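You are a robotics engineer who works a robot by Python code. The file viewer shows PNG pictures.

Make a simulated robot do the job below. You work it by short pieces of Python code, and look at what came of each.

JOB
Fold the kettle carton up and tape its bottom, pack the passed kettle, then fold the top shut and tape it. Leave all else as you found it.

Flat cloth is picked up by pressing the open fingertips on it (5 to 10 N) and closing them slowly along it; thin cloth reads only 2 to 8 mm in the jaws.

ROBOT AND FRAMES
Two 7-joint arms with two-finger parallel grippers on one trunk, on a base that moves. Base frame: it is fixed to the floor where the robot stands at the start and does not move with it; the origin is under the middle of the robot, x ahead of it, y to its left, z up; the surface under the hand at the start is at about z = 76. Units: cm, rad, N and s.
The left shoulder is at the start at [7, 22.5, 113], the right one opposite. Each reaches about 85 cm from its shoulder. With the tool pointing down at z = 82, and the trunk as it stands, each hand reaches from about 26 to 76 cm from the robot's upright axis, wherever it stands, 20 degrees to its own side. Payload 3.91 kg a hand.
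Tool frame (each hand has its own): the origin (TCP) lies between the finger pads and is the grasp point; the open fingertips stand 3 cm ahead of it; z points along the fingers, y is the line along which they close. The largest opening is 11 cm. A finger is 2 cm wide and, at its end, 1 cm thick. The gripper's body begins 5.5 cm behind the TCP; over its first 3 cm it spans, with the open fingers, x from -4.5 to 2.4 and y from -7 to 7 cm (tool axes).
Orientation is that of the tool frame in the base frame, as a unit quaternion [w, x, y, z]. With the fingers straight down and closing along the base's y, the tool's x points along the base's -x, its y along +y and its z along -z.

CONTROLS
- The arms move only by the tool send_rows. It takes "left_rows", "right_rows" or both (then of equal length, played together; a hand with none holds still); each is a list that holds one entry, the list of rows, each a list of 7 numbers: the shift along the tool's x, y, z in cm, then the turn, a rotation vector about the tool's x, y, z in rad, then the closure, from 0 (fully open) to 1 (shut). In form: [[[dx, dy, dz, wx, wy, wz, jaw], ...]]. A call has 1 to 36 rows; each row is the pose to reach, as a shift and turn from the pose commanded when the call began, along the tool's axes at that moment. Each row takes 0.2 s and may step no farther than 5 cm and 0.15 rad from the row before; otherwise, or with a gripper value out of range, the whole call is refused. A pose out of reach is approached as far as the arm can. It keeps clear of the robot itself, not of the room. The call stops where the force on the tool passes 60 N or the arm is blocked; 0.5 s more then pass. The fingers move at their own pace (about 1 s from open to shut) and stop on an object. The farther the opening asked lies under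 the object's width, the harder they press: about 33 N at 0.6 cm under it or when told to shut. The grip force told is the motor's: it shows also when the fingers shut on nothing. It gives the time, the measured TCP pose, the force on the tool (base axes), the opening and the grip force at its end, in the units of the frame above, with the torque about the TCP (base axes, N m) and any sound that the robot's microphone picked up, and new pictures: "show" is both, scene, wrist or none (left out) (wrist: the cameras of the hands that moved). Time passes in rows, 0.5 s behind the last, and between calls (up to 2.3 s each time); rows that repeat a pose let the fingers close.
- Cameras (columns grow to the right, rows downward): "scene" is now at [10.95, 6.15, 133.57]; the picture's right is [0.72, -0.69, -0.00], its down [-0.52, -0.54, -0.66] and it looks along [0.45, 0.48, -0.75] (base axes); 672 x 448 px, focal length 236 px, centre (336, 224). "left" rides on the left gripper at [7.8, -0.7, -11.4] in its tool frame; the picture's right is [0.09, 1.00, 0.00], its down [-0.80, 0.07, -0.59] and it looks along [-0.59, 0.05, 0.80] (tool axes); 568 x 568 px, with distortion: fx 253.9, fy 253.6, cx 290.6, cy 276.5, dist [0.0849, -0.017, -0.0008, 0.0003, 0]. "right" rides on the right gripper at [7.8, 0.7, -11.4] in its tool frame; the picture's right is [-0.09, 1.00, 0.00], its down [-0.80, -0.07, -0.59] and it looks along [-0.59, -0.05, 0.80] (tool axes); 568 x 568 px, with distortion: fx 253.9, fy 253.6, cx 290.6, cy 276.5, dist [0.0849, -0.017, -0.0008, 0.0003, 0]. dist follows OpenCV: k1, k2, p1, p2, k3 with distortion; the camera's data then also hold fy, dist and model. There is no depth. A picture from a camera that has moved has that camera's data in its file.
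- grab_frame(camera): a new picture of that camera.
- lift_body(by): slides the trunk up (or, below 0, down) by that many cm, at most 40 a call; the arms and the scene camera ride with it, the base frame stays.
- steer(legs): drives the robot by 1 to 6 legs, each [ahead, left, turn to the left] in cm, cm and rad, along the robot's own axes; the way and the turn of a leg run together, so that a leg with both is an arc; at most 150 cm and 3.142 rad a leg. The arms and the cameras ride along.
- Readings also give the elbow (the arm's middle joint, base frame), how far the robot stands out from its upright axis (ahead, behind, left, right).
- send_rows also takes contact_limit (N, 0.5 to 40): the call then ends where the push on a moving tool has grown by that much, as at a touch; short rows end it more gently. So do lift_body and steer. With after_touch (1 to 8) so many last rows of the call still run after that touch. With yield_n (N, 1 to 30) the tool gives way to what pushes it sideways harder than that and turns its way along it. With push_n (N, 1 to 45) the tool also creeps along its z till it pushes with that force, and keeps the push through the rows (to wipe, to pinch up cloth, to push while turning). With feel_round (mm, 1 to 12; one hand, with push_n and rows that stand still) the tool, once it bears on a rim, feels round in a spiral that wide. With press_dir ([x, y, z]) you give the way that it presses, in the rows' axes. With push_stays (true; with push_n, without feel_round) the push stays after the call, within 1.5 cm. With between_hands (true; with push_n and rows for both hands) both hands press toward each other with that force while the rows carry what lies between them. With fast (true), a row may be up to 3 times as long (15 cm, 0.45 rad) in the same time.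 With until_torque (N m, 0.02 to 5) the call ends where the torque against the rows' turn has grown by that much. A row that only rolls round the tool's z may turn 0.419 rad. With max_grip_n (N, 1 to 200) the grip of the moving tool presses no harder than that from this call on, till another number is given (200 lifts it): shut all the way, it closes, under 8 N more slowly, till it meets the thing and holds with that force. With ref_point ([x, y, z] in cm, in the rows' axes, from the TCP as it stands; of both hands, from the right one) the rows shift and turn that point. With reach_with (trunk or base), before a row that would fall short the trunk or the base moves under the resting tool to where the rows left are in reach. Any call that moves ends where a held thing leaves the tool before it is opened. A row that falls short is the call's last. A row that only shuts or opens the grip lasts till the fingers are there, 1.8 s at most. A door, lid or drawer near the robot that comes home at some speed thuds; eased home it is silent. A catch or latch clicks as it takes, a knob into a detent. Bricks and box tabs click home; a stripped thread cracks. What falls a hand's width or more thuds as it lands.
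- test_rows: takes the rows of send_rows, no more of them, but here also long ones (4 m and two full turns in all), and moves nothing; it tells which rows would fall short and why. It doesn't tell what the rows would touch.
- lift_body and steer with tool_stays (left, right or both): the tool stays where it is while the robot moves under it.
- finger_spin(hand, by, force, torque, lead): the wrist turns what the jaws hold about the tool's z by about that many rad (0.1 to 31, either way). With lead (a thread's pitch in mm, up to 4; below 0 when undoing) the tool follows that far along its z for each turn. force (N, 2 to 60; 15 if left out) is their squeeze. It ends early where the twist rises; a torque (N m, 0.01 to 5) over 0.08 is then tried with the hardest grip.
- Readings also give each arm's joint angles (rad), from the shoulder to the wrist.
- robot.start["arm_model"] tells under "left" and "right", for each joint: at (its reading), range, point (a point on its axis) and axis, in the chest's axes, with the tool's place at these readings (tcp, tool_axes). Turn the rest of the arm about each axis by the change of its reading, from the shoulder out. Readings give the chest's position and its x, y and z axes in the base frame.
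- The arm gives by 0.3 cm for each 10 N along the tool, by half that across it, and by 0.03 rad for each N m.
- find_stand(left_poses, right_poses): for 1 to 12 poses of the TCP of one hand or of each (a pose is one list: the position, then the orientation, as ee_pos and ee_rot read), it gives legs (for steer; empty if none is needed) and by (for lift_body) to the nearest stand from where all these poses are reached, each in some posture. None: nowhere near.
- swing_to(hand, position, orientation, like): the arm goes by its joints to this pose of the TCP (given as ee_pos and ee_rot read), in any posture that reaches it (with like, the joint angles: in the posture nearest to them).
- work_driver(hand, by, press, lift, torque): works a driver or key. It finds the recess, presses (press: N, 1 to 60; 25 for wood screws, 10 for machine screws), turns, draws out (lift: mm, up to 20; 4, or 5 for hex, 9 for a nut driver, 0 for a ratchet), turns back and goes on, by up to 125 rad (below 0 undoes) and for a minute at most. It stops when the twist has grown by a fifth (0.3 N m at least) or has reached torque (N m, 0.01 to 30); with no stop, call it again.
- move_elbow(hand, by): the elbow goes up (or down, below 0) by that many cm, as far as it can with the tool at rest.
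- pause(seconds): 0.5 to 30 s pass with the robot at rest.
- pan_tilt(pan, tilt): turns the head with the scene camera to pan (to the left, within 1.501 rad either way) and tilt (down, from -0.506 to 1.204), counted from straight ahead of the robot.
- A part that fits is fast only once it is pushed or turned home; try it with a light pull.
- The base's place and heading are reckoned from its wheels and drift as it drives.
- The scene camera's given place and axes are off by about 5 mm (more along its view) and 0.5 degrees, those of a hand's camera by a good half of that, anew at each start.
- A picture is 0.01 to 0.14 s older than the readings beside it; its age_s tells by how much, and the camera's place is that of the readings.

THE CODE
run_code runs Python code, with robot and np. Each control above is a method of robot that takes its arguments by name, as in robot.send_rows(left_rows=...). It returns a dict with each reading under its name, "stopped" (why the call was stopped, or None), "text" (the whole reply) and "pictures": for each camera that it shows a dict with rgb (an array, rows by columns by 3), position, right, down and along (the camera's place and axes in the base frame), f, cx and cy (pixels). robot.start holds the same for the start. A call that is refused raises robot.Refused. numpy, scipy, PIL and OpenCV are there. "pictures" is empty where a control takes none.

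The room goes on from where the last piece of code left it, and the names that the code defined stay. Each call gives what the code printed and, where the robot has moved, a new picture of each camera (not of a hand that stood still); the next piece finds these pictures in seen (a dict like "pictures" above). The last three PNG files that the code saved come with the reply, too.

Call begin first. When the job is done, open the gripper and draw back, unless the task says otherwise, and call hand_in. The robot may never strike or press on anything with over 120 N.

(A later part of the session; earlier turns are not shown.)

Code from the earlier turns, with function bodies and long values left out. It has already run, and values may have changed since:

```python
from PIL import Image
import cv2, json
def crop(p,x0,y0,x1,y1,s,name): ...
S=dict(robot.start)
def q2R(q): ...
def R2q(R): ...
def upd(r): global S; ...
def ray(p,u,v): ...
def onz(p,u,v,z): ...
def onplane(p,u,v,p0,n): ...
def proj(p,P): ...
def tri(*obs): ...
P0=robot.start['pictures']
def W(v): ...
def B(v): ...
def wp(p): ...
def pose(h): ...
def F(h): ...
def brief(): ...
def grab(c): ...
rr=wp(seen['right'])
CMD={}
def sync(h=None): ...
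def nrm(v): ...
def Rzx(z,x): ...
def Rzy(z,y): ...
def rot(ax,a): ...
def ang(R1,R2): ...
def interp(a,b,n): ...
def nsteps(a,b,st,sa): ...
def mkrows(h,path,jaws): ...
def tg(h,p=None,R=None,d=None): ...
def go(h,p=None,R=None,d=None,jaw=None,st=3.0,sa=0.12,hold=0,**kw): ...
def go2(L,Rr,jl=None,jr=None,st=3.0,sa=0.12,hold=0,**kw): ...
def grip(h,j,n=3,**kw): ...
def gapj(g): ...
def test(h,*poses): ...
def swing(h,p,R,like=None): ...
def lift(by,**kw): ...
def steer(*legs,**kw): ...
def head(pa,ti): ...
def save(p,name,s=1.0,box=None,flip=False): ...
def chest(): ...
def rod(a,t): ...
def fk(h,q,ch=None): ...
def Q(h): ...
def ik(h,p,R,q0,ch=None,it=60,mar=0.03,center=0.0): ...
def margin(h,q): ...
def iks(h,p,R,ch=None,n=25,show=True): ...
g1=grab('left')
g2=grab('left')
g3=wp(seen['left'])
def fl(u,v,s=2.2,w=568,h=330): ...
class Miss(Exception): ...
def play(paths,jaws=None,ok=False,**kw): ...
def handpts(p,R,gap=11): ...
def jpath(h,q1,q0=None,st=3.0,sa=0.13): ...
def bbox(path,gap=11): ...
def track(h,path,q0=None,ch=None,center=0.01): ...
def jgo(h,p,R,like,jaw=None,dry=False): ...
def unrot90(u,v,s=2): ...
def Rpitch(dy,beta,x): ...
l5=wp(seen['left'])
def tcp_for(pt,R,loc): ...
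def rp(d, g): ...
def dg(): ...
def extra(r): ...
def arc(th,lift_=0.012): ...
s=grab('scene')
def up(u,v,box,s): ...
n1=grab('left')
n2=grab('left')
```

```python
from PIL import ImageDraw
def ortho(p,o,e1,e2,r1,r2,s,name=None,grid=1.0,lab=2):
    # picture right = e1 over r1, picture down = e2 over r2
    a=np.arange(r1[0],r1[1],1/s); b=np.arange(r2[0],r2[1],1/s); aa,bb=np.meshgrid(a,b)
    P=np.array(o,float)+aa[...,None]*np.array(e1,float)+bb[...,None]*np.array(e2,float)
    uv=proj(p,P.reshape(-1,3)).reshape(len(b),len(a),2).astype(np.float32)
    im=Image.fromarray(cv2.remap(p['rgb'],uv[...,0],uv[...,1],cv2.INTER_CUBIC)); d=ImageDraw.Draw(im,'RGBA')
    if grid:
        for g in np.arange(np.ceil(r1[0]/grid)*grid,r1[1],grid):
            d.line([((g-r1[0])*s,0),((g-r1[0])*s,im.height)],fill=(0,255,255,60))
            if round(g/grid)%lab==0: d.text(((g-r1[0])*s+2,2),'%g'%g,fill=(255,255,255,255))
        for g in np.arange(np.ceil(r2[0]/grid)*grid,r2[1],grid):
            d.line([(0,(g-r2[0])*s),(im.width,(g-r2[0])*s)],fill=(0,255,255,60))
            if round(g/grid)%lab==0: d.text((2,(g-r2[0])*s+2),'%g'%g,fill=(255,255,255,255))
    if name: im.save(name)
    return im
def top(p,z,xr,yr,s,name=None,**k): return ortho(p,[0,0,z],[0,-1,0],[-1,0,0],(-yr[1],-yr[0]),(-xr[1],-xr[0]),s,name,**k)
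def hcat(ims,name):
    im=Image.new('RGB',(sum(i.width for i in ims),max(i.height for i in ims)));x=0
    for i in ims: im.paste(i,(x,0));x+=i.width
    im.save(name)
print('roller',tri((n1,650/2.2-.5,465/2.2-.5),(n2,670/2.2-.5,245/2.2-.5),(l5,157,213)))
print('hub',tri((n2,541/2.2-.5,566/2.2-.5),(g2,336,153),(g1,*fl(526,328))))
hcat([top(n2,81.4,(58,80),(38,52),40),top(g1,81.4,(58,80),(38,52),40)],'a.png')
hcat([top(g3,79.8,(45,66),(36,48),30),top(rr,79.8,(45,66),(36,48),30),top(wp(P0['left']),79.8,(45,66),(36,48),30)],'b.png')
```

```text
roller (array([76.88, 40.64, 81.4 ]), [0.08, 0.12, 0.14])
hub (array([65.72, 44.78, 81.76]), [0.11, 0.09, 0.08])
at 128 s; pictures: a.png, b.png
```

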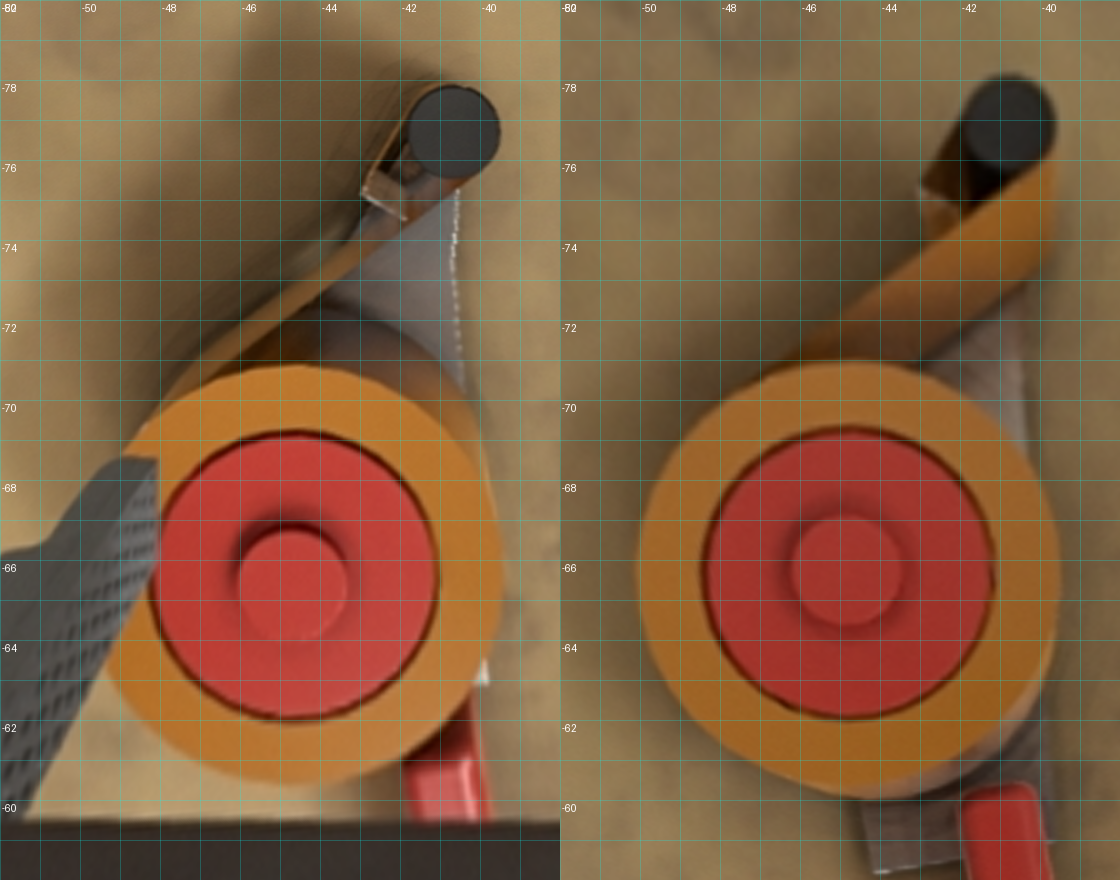

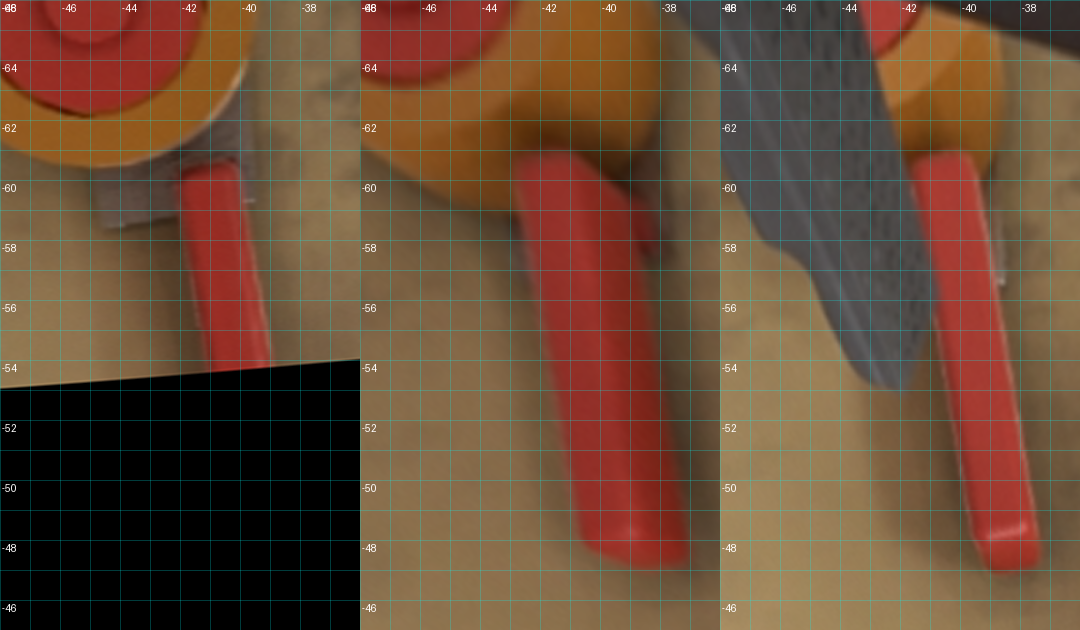

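```python
def flapgrip(h,th,Ay=21.6,xe=46.3,up_=9.3,dep=2.5,delta=0):
    t=np.radians(th); e=np.array([0,-np.cos(t),np.sin(t)])
    base=np.array([xe+dep,Ay if h=='left' else Ay-29.3,76.15])
    d=np.radians(delta); z=np.array([1,0,0])*np.cos(d)+e*np.sin(d)
    return base+up_*e, Rzx(z,e)
for xb in (-5,2):
  for cz in (115,125):
    ch=(np.array([xb,5,cz]),np.eye(3))
    for h in ('left','right'):
        for th in (61,125):
            o=iks(h,*flapgrip(h,th),ch,n=10,show=False); print(xb,cz,h,th,(o[0][0],round(o[0][1],2),o[0][2]) if o else None)
for xb in (2,10):
  ch=(np.array([xb,2,143]),np.eye(3))
  for pit in (90,70,60):
    R=Rzx([np.cos(np.radians(pit)),0,-np.sin(np.radians(pit))],[1,0,0])
    o=iks('left',[58,16.7,115],R,ch,n=15,show=False); print(xb,pit,[(x[0],round(x[1],2),x[2]) for x in o[:2]])
```

```text
-5 115 left 61 (array([-0.03,  0.39, -0.77,  1.81,  0.79, -0.14,  2.86]), 0.15, array([ 2.33, 37.37, 86.8 ]))
-5 115 left 125 (array([ 0.06,  0.78, -0.9 ,  1.84,  0.88, -0.22, -1.95]), 0.59, array([ 4.33, 47.28, 92.85]))
-5 115 right 61 (array([ 0.07,  0.63, -0.9 ,  1.84,  0.89, -0.23, -2.22]), 0.57, array([  4.64, -34.04,  89.88]))
-5 115 right 125 (array([ 0.42,  0.45, -1.4 ,  1.66,  1.24, -0.41,  2.93]), 0.07, array([ 13.53, -29.08,  89.78]))
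-5 125 left 61 (array([-0.18,  0.08, -0.45,  1.5 ,  0.47,  0.23,  2.75]), 0.25, array([-1.76, 28.8 , 95.26]))
-5 125 left 125 (array([-0.  ,  0.55, -0.82,  1.48,  0.82,  0.06, -1.91]), 0.64, array([ 3.1 , 41.85, 98.86]))
-5 125 right 61 (array([ 0.03,  0.46, -0.88,  1.48,  0.87,  0.03, -2.11]), 0.6, array([  3.89, -29.68,  97.47]))
-5 125 right 125 (array([ 0.61,  0.31, -1.85,  1.2 ,  1.39, -0.56, -2.93]), 0.07, array([ 18.06, -25.15, 100.88]))
2 115 left 61 (array([-0.59, -0.24, -0.2 ,  2.02,  0.03,  0.11,  2.34]), 0.16, array([-5.73, 19.8 , 89.77]))
2 115 left 125 (array([-0.16,  0.83, -0.87,  2.  ,  0.99, -0.13, -2.04]), 0.48, array([ 6.57, 48.49, 93.94]))
2 115 right 61 (array([-0.13,  0.68, -0.91,  2.  ,  1.  , -0.14, -2.31]), 0.47, array([  6.86, -35.38,  90.68]))
2 115 right 125 (array([ 0.3 ,  0.49, -1.46,  1.81,  1.39, -0.32,  2.79]), 0.08, array([ 17.16, -30.02,  88.87]))
2 125 left 61 (array([-0.36,  0.15, -0.51,  1.66,  0.55,  0.28,  2.74]), 0.26, array([-0.22, 30.68, 96.58]))
2 125 left 125 (array([-0.17,  0.63, -0.84,  1.64,  0.94,  0.1 , -1.95]), 0.53, array([  5.72,  43.66, 100.09]))
2 125 right 61 (array([-0.15,  0.52, -0.89,  1.64,  0.96,  0.08, -2.17]), 0.51, array([  6.11, -31.28,  98.25]))
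2 125 right 125 (array([ 0.03,  0.32, -1.15,  1.48,  1.14,  0.01,  2.93]), 0.07, array([ 10.31, -25.31,  95.92]))
2 90 [(array([ 1.66,  0.44, -1.79,  1.28, -1.42,  0.13, -0.73]), 0.04, array([ 36.54,  35.3 , 145.32]))]
2 70 [(array([ 0.34, -0.07, -0.09,  1.78, -0.32, -1.79, -2.73]), 0.21, array([ 20.65,  21.96, 115.61])), (array([ 0.43,  0.13, -0.44,  1.75,  0.69, -1.82,  2.9 ]), 0.1, array([ 22.75,  27.43, 116.72]))]
2 60 [(array([ 0.26,  0.01, -0.13,  1.88, -0.45, -1.62, -2.56]), 0.39, array([ 18.28,  24.42, 114.61])), (array([ 0.31,  0.13, -0.43,  1.86,  0.67, -1.62,  2.92]), 0.08, array([ 19.67,  27.43, 115.3 ]))]
10 90 [(array([ 1.69,  0.62, -1.79,  1.7 , -1.41,  0.08, -0.49]), 0.05, array([ 42.08,  40.08, 145.82]))]
10 70 [(array([ 0.11, -0.04, -0.16,  2.08, -0.24, -1.86, -2.76]), 0.15, array([ 21.94,  22.94, 113.52])), (array([ 0.13, -0.26,  0.06,  2.05, -0.8 , -1.91, -2.49]), 0.1, array([ 22.57,  16.61, 114.61]))]
10 60 [(array([ 0.02,  0.08, -0.19,  2.17, -0.3 , -1.66, -2.64]), 0.35, array([ 19.22,  26.17, 113.2 ])), (array([ 0.05, -0.13,  0.01,  2.13, -0.93, -1.71, -2.28]), 0.27, array([ 20.34,  20.38, 113.5 ]))]
at 128 s; pictures: none, as the robot has not moved
```

```python
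lift(12)
steer([-24,8,0])
brief(); print(Q('left'),Q('right'))
Rf=Rzx([1,0,-0.2],[0,0,-1])
for h,y in (('left',25),('right',-15)):
    jgo(h,[40,y,100],Rf,[0,0.3,0,1.7,0,0,0],dry=True)
```

```text
left: p [ 45.99  49.03 101.72] z [-0. -0. -1.] y [-0. -1.  0.] F [ 0.79 -0.17 -0.9 ] T [ 0.   -0.02  0.  ] gap 11.0 grip 0.0 elb [ 17.68  47.22 140.07]
right: p [ 39.99 -28.02 112.21] z [-0.    0.92 -0.39] y [0.   0.39 0.92] F [0.35 0.09 0.  ] T [-0.01  0.    0.04] gap 0.0 grip 24.8 elb [  9.51 -45.73 127.78]
t 132.8 stopped None base [-6.95  5.29] 0.009 chest z 126.09
[-0.85  2.42  0.31  1.41 -0.92  0.62 -1.02] [ 1.82  1.33 -1.85  1.43 -1.28  1.22  1.84]
 jgo left [-0.52  0.24 -0.23  2.29  0.3  -0.38  0.04] err 0.00 0.000 n 27 bbox [18.19 17.91 78.13] [ 54.35  61.69 119.01]
 jgo right [-0.54  0.24 -0.22  2.31  0.32 -0.37  0.03] err 0.00 0.000 n 31 bbox [ 20.49 -45.26  92.16] [ 50.29  17.23 122.86]
at 133 s; pictures: scene, right, left
```

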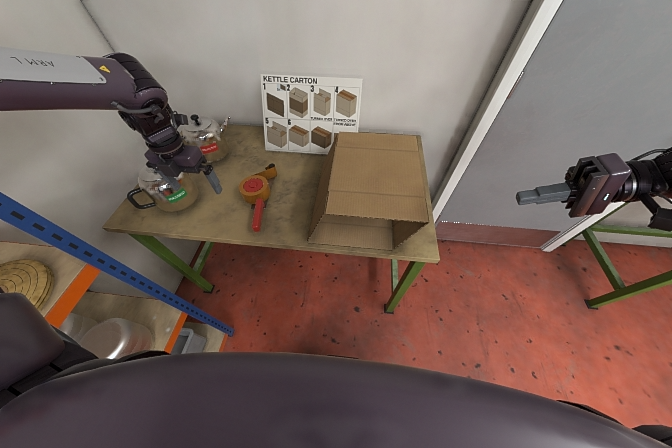

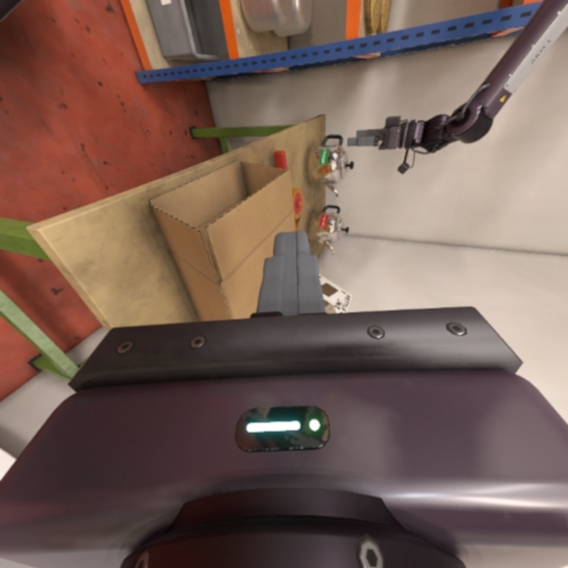

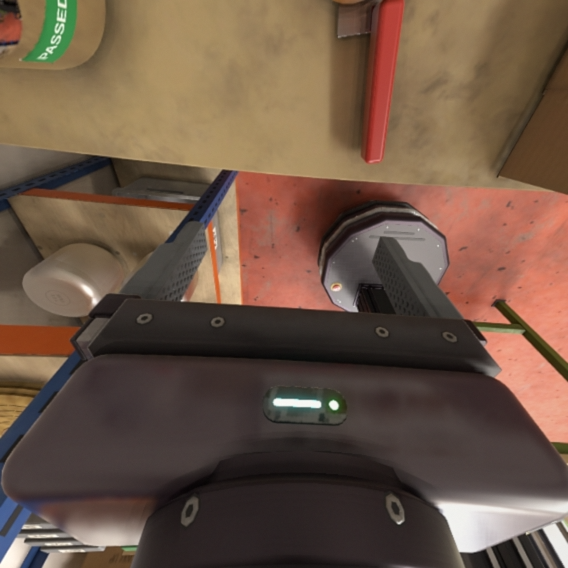

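```python
def elbow(h,by):
    r=upd(robot.move_elbow(hand=h,by=by)); extra(r); sync(h); print(' elbow',h,Q(h),W(S[h+'_elbow']))
lift(10)
go('left',[46,32,114],Rzx([1,0,-0.6],[0,0,1])); print(Q('left'))
go('left',[46,32,114],Rzx([1,0,-0.5],[0,1,0])); print(Q('left'))
go('left',[44,30,112],Rzx([1,0,-0.3],[0,0,-1])); print(Q('left'))
elbow('left',-25)
go('right',[44,-20,112],Rzx([1,0,-0.3],[0,0,-1]),jaw=0); print(Q('right'))
elbow('right',-25)
brief()
```

```text
[-0.74  2.05  0.29  2.26 -0.15 -0.77 -1.02]
[-0.9   1.9   0.41  2.27  0.01 -0.82  0.29]
[-1.15  2.26  0.15  2.23  1.03 -0.97  1.42]
  >> left hand out of reach, approached as far as the arm can: row 1
 elbow left [-1.16  2.23  0.18  2.23  1.   -0.96  1.4 ] [ 17.4   51.32 142.05]
[ 1.36  1.31 -2.19  2.27  0.81 -0.83  1.09]
  >> right hand out of reach, approached as far as the arm can: row 1
 elbow right [-0.37  0.64 -0.15  2.28  0.26 -0.63  0.47] [ -6.49 -35.13 113.09]
left: p [ 43.88  30.13 112.15] z [ 0.96 -0.   -0.29] y [0. 1. 0.] F [-0.98 -0.08 -0.9 ] T [ 0.05 -0.02 -0.01] gap 11.0 grip 0.1 elb [ 17.01  51.65 141.74]
right: p [ 44.16 -19.79 112.16] z [ 0.96  0.   -0.28] y [-0.  1. -0.] F [-0.02 -1.26 -0.1 ] T [0.01 0.02 0.  ] gap 10.95 grip 0.1 elb [ -6.49 -35.13 113.09]
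t 151.8 stopped None base [-6.95  5.3 ] 0.009 chest z 136.13
at 152 s; pictures: scene, right, left
```

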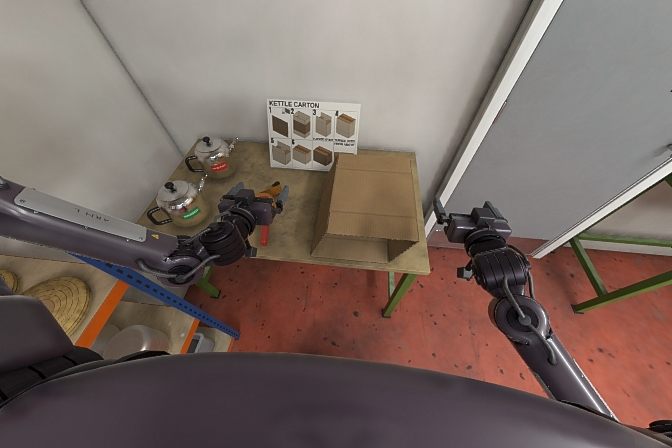

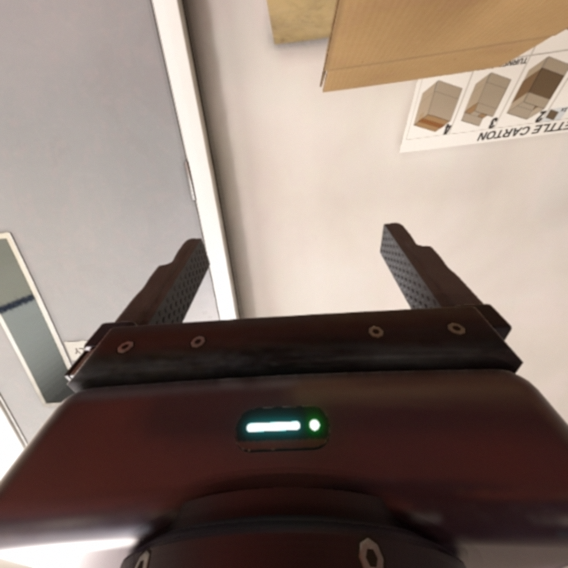

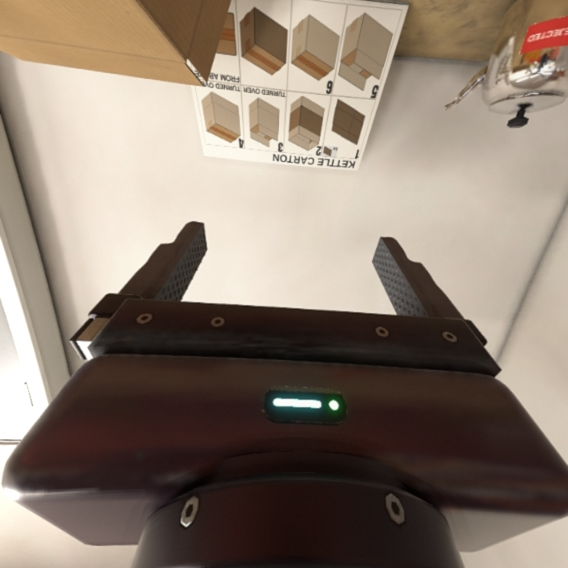

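```python
swing('left',[44,30,112],Rzx([1,0,-0.3],[0,0,-1]),like=Q('right')); print(Q('left'))
def flapgrip(h,th,Ay=21.6,xe=46.3,up_=12,dep=2.5,delta=0):
    t=np.radians(th); e=np.array([0,-np.cos(t),np.sin(t)])
    base=np.array([xe+dep,Ay if h=='left' else Ay-29.3,76.15])
    d=np.radians(delta); z=np.array([1,0,0])*np.cos(d)+e*np.sin(d)
    return base+up_*e, Rzx(z,-e)
go2((np.array([38,20,102.]),Rzx([1,0,-0.1],[0,0,-1])),(np.array([38,-12,102.]),Rzx([1,0,-0.1],[0,0,-1])))
lift(-10)
go2(flapgrip('left',61,dep=-9),flapgrip('right',61,dep=-9),jl=gapj(5),jr=gapj(5),hold=2)
brief(); print(Q('left'),Q('right'))
```

```text
[-0.29  0.77 -0.27  2.27  0.34 -0.67  0.55]
left: p [37.11 15.7  86.51] z [ 1. -0.  0.] y [0.   0.88 0.48] F [ 1.1  -0.17  0.1 ] T [0.   0.03 0.03] gap 5.0 grip 0.1 elb [-6.74 35.69 97.76]
right: p [ 37.44 -13.54  86.6 ] z [1.   0.   0.01] y [-0.    0.87  0.49] F [ 1.42 -0.5   0.  ] T [-0.   -0.01  0.  ] gap 5.04 grip 0.1 elb [-12.12 -25.56  99.69]
t 161.1 stopped None base [-6.95  5.3 ] 0.009 chest z 126.33
[-0.26  0.33 -0.83  1.69  0.89  0.18 -0.26] [-0.5   0.3  -0.41  1.79  0.54  0.29  0.72]
at 161 s; pictures: scene, right, left
```

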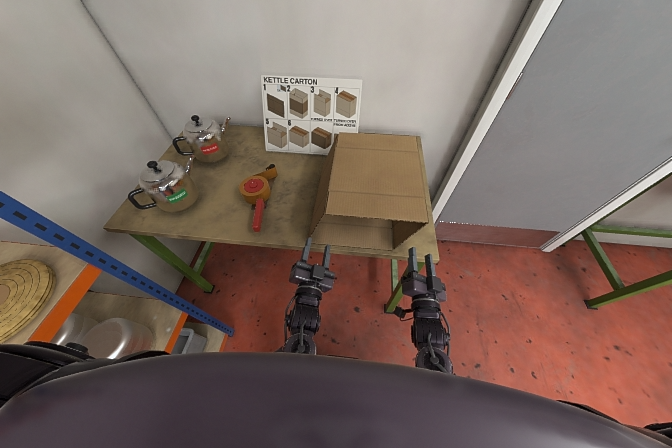

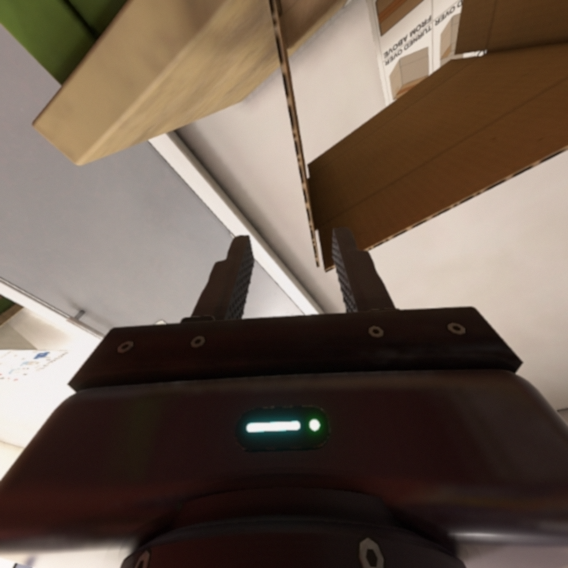

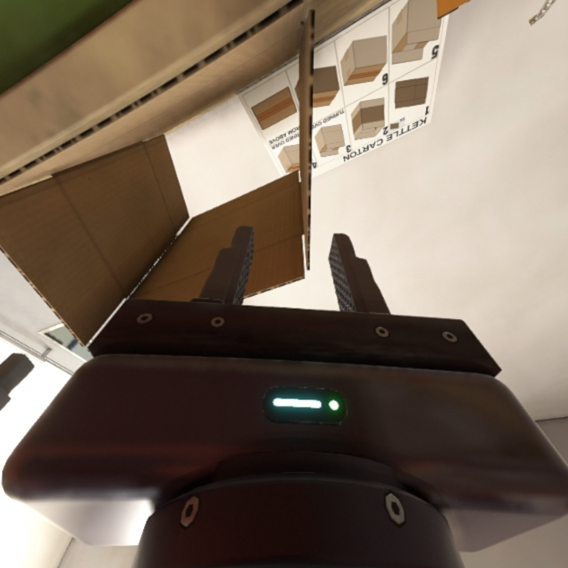

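```python
l6=wp(seen['left']); r6=wp(seen['right']); s6=wp(seen['scene'])
print('right flap top',tri((l6,88,346),(r6,318,266)))
for xe in (46.3,):
    for n,p,uv in (('Lbot',l6,(312,10)),('Ltop',l6,(308,269)),('Rtop',r6,(318,266)),('Rlow',r6,(274,0)),('Rtop l',l6,(88,346)),('toplong L',l6,(304,277)),('toplong R',r6,(326,272))):
        print(n,onplane(p,*uv,[xe,0,0],[1,0,0]))
for uv in [(105,228),(438,259)]: print('bench',onz(s6,*uv,76))
for uv in [(308,240),(392,249)]: print('botflap',onz(s6,*uv,76.3))
save(s6,'a.png',5,(290,120,450,270))
```

```text
right flap top (array([ 47.28, -15.05,  93.56]), [0.03, 0.03])
Lbot [46.3  21.   77.12]
Ltop [46.3  14.65 92.96]
Rtop [ 46.3  -14.78  92.88]
Rlow [46.3  -8.22 76.96]
Rtop l [ 46.3  -13.52  92.94]
toplong L [46.3  13.93 93.71]
toplong R [ 46.3  -14.49  93.94]
bench [44.4  94.06 76.  ]
bench [ 44.96 -23.44  76.  ]
botflap [47.29 20.39 76.3 ]
botflap [46.91 -8.41 76.3 ]
at 161 s; pictures: a.png
```

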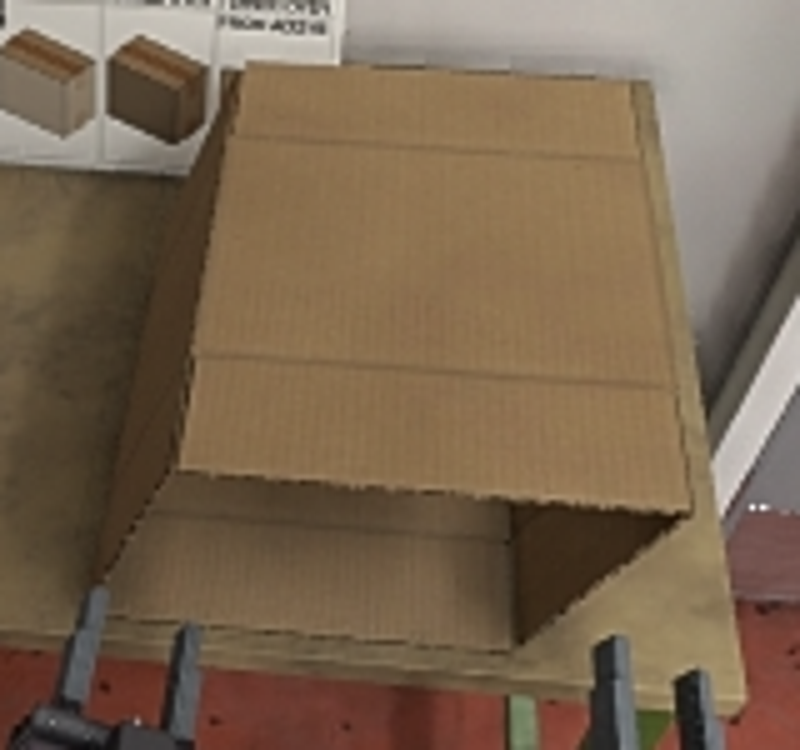

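```python
FG=dict(Ay=21.35,xe=46.6,up_=12)
go2(flapgrip('left',68,dep=-5,**FG),flapgrip('right',68,dep=-5,**FG))
r=go2(flapgrip('left',68,dep=2.2,**FG),flapgrip('right',68,dep=2.2,**FG),st=0.5,contact_limit=4)
brief()
if not r['stopped']:
    go2(CMD['left'],CMD['right'],jl=1,jr=1,hold=5)
    brief()
```

```text
left: p [48.76 16.57 87.17] z [ 1.   -0.    0.01] y [-0.    0.93  0.37] F [-0.2  -0.57  1.  ] T [-0.   -0.04  0.02] gap 5.0 grip 0.1 elb [ 0.82 33.41 96.8 ]
right: p [ 48.92 -12.67  87.2 ] z [ 1. -0.  0.] y [0.   0.93 0.38] F [-1.62 -0.39 -0.5 ] T [-0.01  0.04  0.01] gap 5.04 grip 0.1 elb [ -2.8  -23.26  97.06]
t 165.3 stopped None base [-6.94  5.29] 0.009 chest z 126.04
left: p [48.74 16.79 87.26] z [1.   0.   0.01] y [-0.    0.93  0.38] F [-0.94  2.45  2.2 ] T [0.21 0.02 0.23] gap 0.3 grip 33.1 elb [ 0.76 33.66 96.62]
right: p [ 48.78 -12.63  87.18] z [1. 0. 0.] y [-0.    0.93  0.38] F [ 0.55 -1.15  1.3 ] T [ 0.18 -0.04  0.02] gap 0.3 grip 32.6 elb [ -2.93 -23.18  96.93]
t 167.5 stopped None base [-6.95  5.3 ] 0.009 chest z 126.14
at 168 s; pictures: scene, right, left
```

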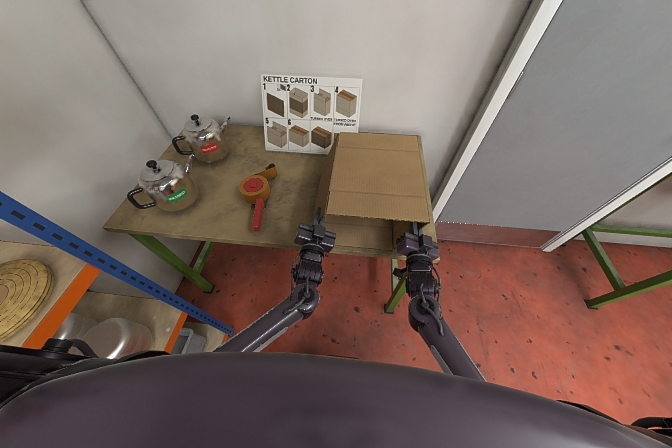

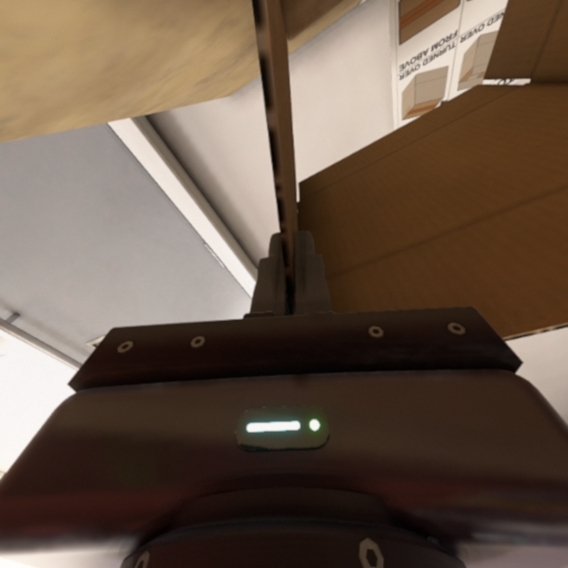

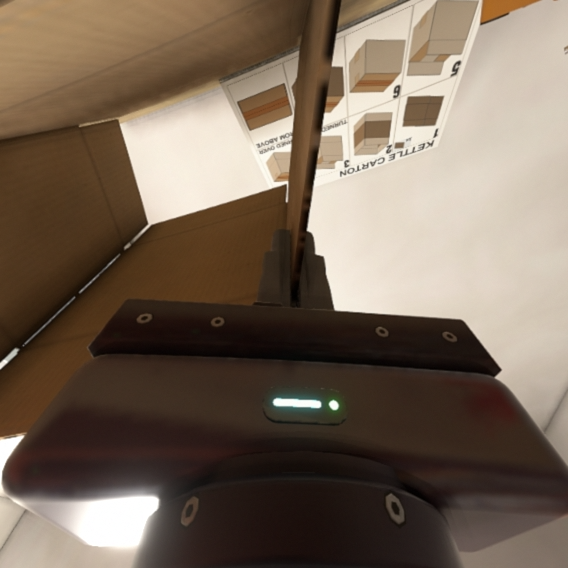

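```python
def shear(t0,t1,dz=0.3,step=4,**kw):
    ts=np.linspace(t0,t1,int(np.ceil(abs(t1-t0)/step))+1)[1:]
    P={h:[(flapgrip(h,t,dep=2.2,**FG)[0]+[0,0,dz],flapgrip(h,t,dep=2.2,**FG)[1]) for t in list(ts)+[t1]*2] for h in ('left','right')}
    r=play(P,**kw); print(t1,F('left'),F('right'),W(S['left_torque']),W(S['right_torque'])); return r
shear(68,90);shear(90,105);shear(105,120)
s=grab('scene'); save(s,'a.png',4,(250,110,470,290))
shear(120,90)
go2(CMD['left'],CMD['right'],jl=gapj(5),jr=gapj(5),hold=5)
```

```text
90 [ 0.07  0.19 -1.5 ] [-0.64 -0.62  0.1 ] [0.12 0.01 0.06] [ 0.07  0.13 -0.04]
105 [-0.33 -0.63 -1.7 ] [-0.75  0.9   3.3 ] [ 0.17 -0.13  0.08] [ 0.2   0.05 -0.01]
120 [ 1.04 -0.36 -2.7 ] [-2.89 -0.68  2.7 ] [ 0.24 -0.28  0.22] [ 0.01 -0.03 -0.13]
90 [-0.81  0.71 -2.  ] [-0.81 -1.41  1.2 ] [ 0.06 -0.28  0.09] [-0.01 -0.02 -0.04]
at 177 s; pictures: scene, right, left, a.png
```

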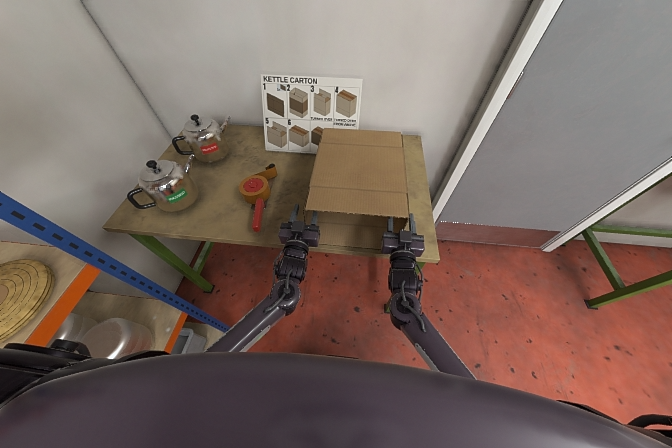

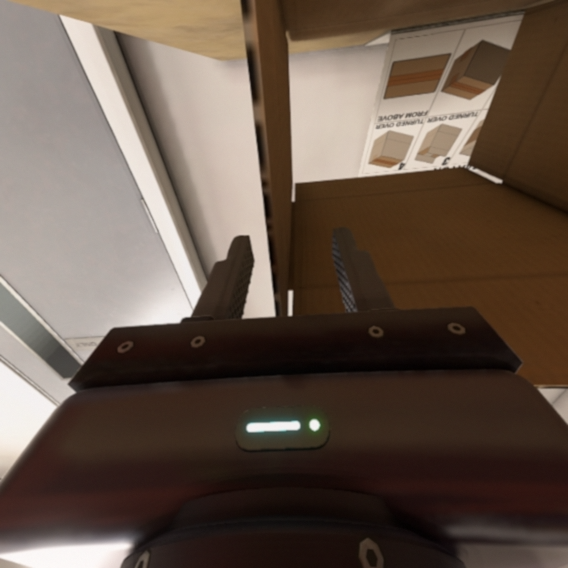

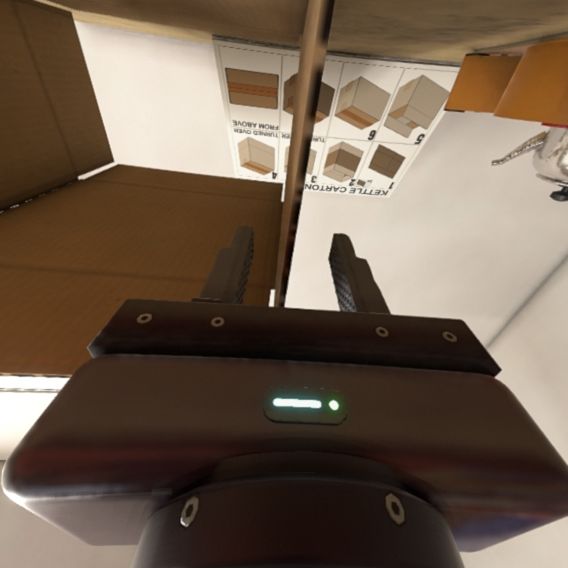

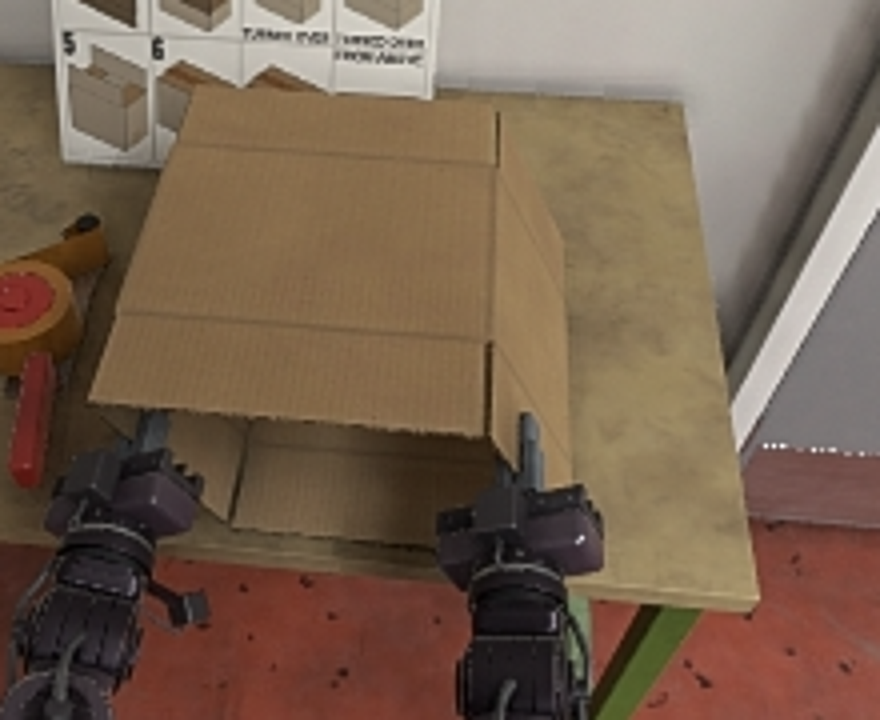

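```python
l7=wp(seen['left']); r7=wp(seen['right'])
a1=onplane(l7,329,2,[46.6,0,0],[1,0,0]);a2=onplane(l7,283,303,[46.6,0,0],[1,0,0]);print(a1,a2,np.degrees(np.arctan2(a2[2]-a1[2],a1[1]-a2[1])))
a1=onplane(r7,246,2,[46.6,0,0],[1,0,0]);a2=onplane(r7,277,314,[46.6,0,0],[1,0,0]);print(a1,a2,np.degrees(np.arctan2(a2[2]-a1[2],a1[1]-a2[1])))
save(l7,'a.png',3,(200,0,400,330))
def erect(h,f,delta=0):
    # f 0..1 : rotation share
    a=f*np.pi/2; R=rot([0,1,0],a)@Rzx([np.cos(delta),0,np.sin(delta)],[0,0,-1])
    x=48.8+12*f**2; z=108+9*np.sin(a)
    return np.array([x,21.35 if h=='left' else -7.95,z])+[0,-4*f,0],R
for xb in (-7,-12):
  for de in (0,0.26):
    ch=(np.array([xb,5.3,143]),np.eye(3))
    for h in ('left','right'):
        print(xb,de,h,*track(h,[erect(h,f,de) for f in np.linspace(0,1,15)],ch=ch))
```

```text
[46.6  21.24 79.1 ] [46.6  20.87 88.87] 87.85248895713826
[46.6  -8.3  79.08] [46.6  -8.79 89.49] 87.28937998410021
-7 0 left [ 1.01 -0.14 -0.1   0.8   0.04 -1.82  0.13] [0. 0.] 0.18087805791584555
-7 0 right [ 0.98 -0.07 -0.06  0.86  0.04 -1.84  0.06] [0. 0.] 0.16216496118557888
-7 0.26 left [ 0.8  -0.1  -0.13  1.15 -0.12 -1.7   0.29] [0. 0.] 0.2987615417475753
-7 0.26 right [ 0.78 -0.06 -0.05  1.18 -0.19 -1.71  0.25] [0. 0.] 0.29354834457622325
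-12 0 left [ 1.43 -0.15 -0.02  0.06  0.   -1.49  0.15] [1.12 0.01] 0.03
-12 0 right [ 1.28 -0.08 -0.03  0.33  0.   -1.61  0.08] [0.79 0.01] 0.2956371584687598
-12 0.26 left [ 1.05 -0.08 -0.1   0.74 -0.4  -1.52  0.53] [0. 0.] 0.31799355734468754
-12 0.26 right [ 1.02 -0.02 -0.04  0.79 -0.43 -1.55  0.48] [0. 0.] 0.3787328650082315
at 177 s; pictures: a.png
```

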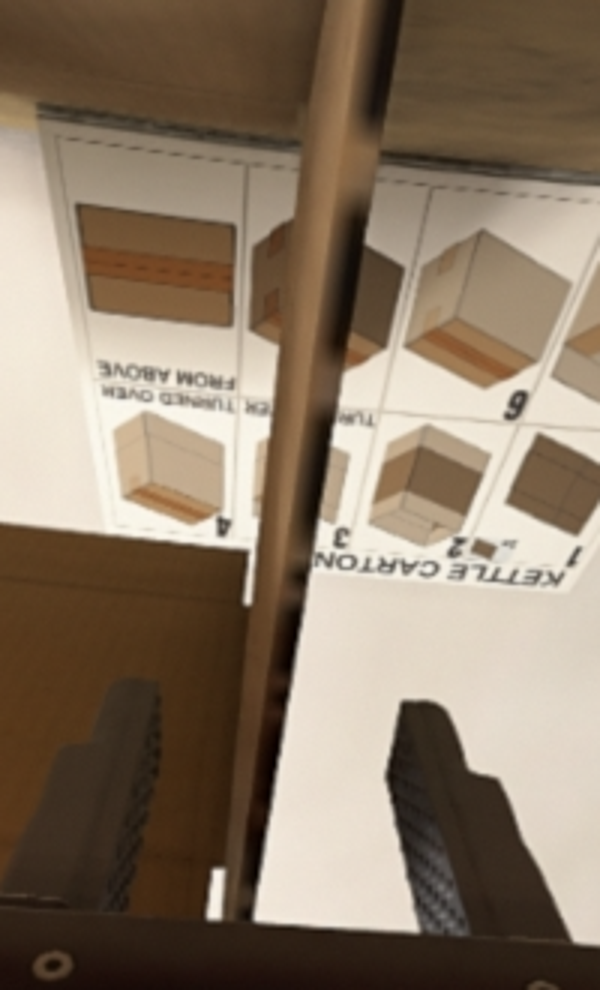

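```python
def flapgrip(h,th,Ay=21.6,xe=46.3,up_=12,dep=2.5,delta=0):
    t=np.radians(th); e=np.array([0,-np.cos(t),np.sin(t)])
    base=np.array([xe+dep,Ay if h=='left' else Ay-29.45,76.15])
    d=np.radians(delta); z=np.array([1,0,0])*np.cos(d)+e*np.sin(d)
    return base+up_*e, Rzx(z,-e)
go2(flapgrip('left',87.6,dep=2.2,**FG),flapgrip('right',87.6,dep=2.2,**FG))
go2(CMD['left'],CMD['right'],jl=1,jr=1,hold=5)
shear(87.6,105,dz=0.2);shear(105,122.7,dz=0.2);shear(122.7,90,dz=0.1)
go2(CMD['left'],CMD['right'],jl=gapj(4),jr=gapj(4),hold=5)
l7=grab('left'); r7=grab('right')
hcat([ortho(l7,[46.6,0,0],[0,-1,0],[0,0,-1],(-25,-18),(-91,-77),50),ortho(r7,[46.6,0,0],[0,-1,0],[0,0,-1],(5,12),(-91,-77),50)],'a.png')
```

```text
105 [-0.15 -1.33  0.8 ] [ 0.22  1.83 -0.5 ] [ 0.1   0.1  -0.12] [0.08 0.06 0.06]
122.7 [ 0.58 -3.49  0.2 ] [-0.55  1.46  2.1 ] [ 0.16 -0.16  0.08] [ 0.16 -0.07  0.05]
90 [ 0.57 -2.    0.6 ] [-0.69  2.57 -1.  ] [ 0.01  0.14 -0.07] [-0.02 -0.08  0.08]
at 189 s; pictures: scene, right, left, a.png
```

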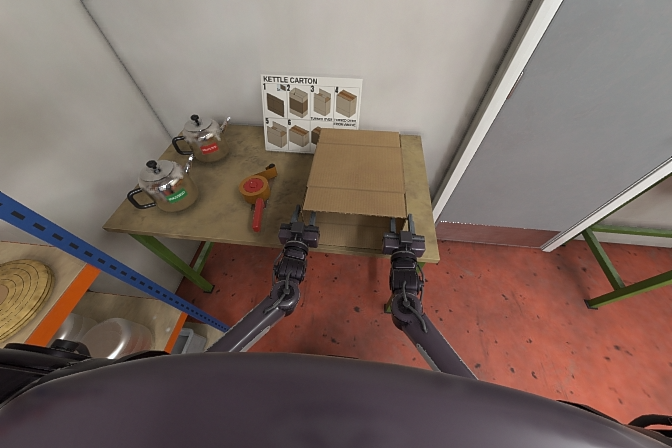

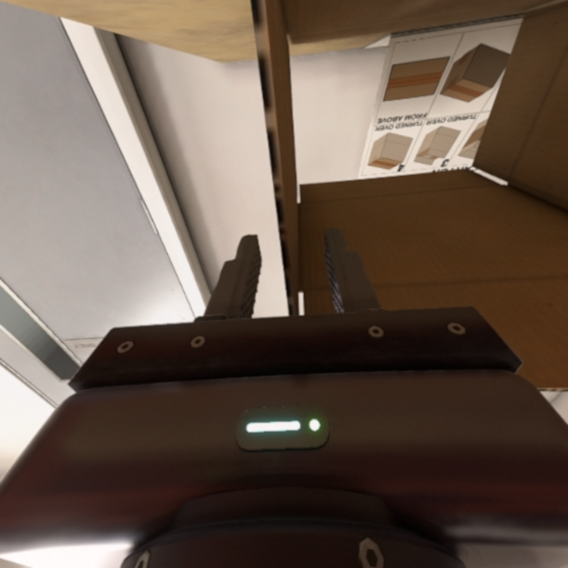

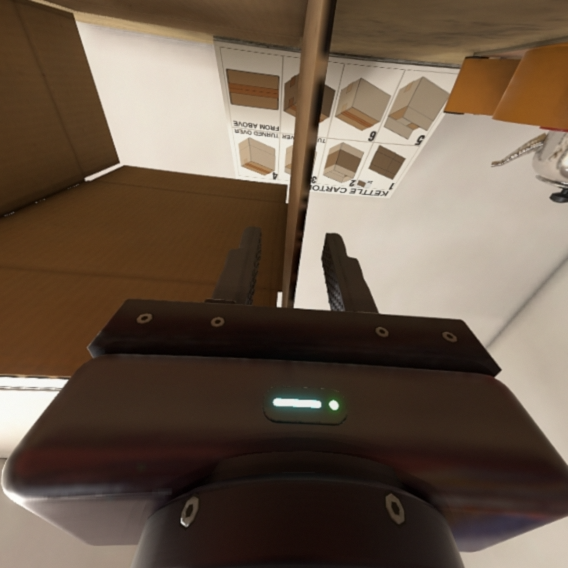

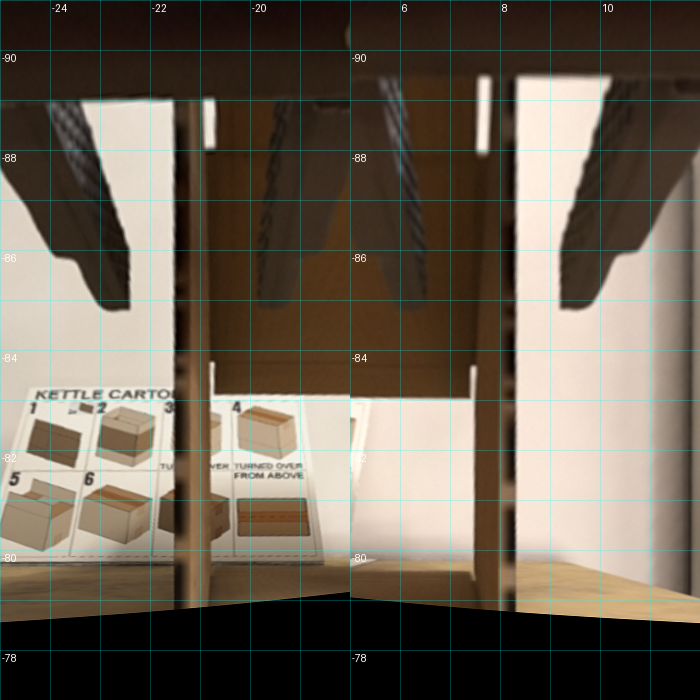

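```python
de=0.15
R0=Rzx([np.cos(de),0,np.sin(de)],[0,0,-1])
YL,YR=21.37,-8.17
go2((np.array([48.8,YL,87.2]),R0),(np.array([48.8,YR,87.2]),R0))
go2(CMD['left'],CMD['right'],jl=1,jr=1,hold=5)
go2(tg('left',d=[0,0,3]),tg('right',d=[0,0,3]),st=1,hold=2); brief()
lift(16); brief()
z0=CMD['left'][0][2]; x0=CMD['left'][0][0]
def erect(h,f):
    a=f*np.pi/2
    return np.array([x0+(60.5-x0)*f**2,(YL if h=='left' else YR)-4.6*f,z0+(117.5-z0)*np.sin(a)]),rot([0,1,0],a)@R0
for h in ('left','right'): test(h,*[erect(h,f) for f in np.linspace(0,1,20)[1:]])
```

```text
left: p [48.6  21.28 89.92] z [ 0.99 -0.    0.15] y [ 0.01  1.   -0.  ] F [ 1.22 -2.87 -0.6 ] T [ 0.03  0.12 -0.14] gap 0.29 grip 33.1 elb [-0.74 35.27 96.85]
right: p [48.71 -8.16 90.06] z [0.99 0.   0.15] y [-0.  1. -0.] F [ 0.14  2.81 -0.9 ] T [0.05 0.21 0.14] gap 0.3 grip 32.3 elb [ -0.73 -22.5   96.52]
t 193.3 stopped None base [-6.94  5.29] 0.009 chest z 126.01
left: p [ 48.73  21.15 105.94] z [ 0.99 -0.01  0.15] y [ 0.01  1.   -0.  ] F [ 0.74 -3.65 -1.2 ] T [-0.    0.14 -0.14] gap 0.29 grip 33.2 elb [ -0.72  34.94 112.77]
right: p [ 48.88  -8.14 106.04] z [0.99 0.   0.15] y [-0.  1. -0.] F [ 0.48  2.59 -1.1 ] T [-0.01  0.16  0.16] gap 0.31 grip 32.5 elb [ -0.73 -22.71 112.43]
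t 195.8 stopped None base [-6.94  5.29] 0.009 chest z 141.99
every row is in reach
every row is in reach
at 196 s; pictures: scene, right, left
```

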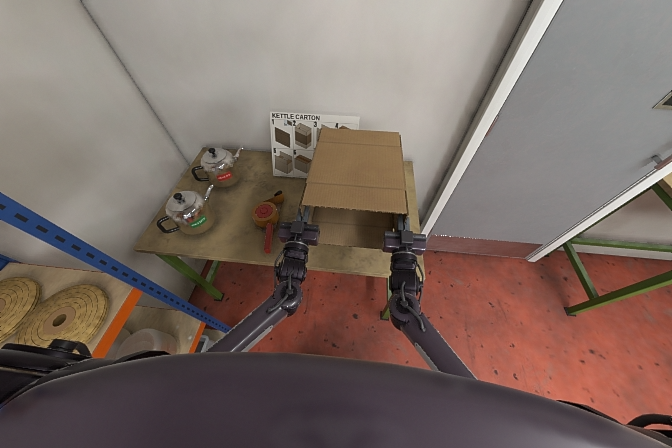

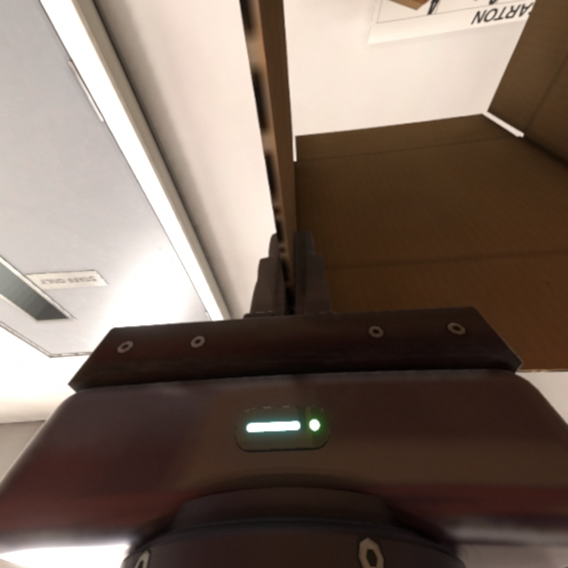

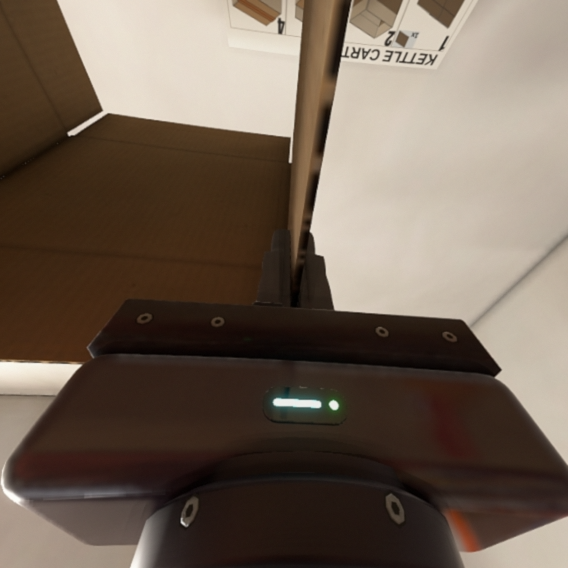

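```python
YL,YR=21.25,-8.05
play({h:[erect(h,f) for f in np.linspace(0,1,31)[1:]]+[erect(h,1)]*2 for h in ('left','right')})
brief(); print(Q('left'),Q('right'))
s=grab('scene'); save(s,'a.png',4,(250,110,470,290))
```

```text
left: p [ 60.42  16.7  117.48] z [ 0.15 -0.01 -0.99] y [ 0.    1.   -0.01] F [-0.73 -4.2  -1.6 ] T [-0.14 -0.08 -0.06] gap 0.29 grip 32.8 elb [ 23.67  23.12 124.49]
right: p [ 60.39 -12.88 117.46] z [ 0.15  0.01 -0.99] y [0.01 1.   0.01] F [ 0.33  2.75 -1.2 ] T [ 0.2  -0.04  0.01] gap 0.31 grip 33.1 elb [ 24.49 -14.36 125.08]
t 204.9 stopped None base [-6.95  5.3 ] 0.009 chest z 142.07
[ 0.88 -0.16 -0.02  1.07 -0.4  -1.82  0.5 ] [ 0.89 -0.11  0.22  1.08 -0.8  -1.88  0.7 ]
at 205 s; pictures: scene, right, left, a.png
```

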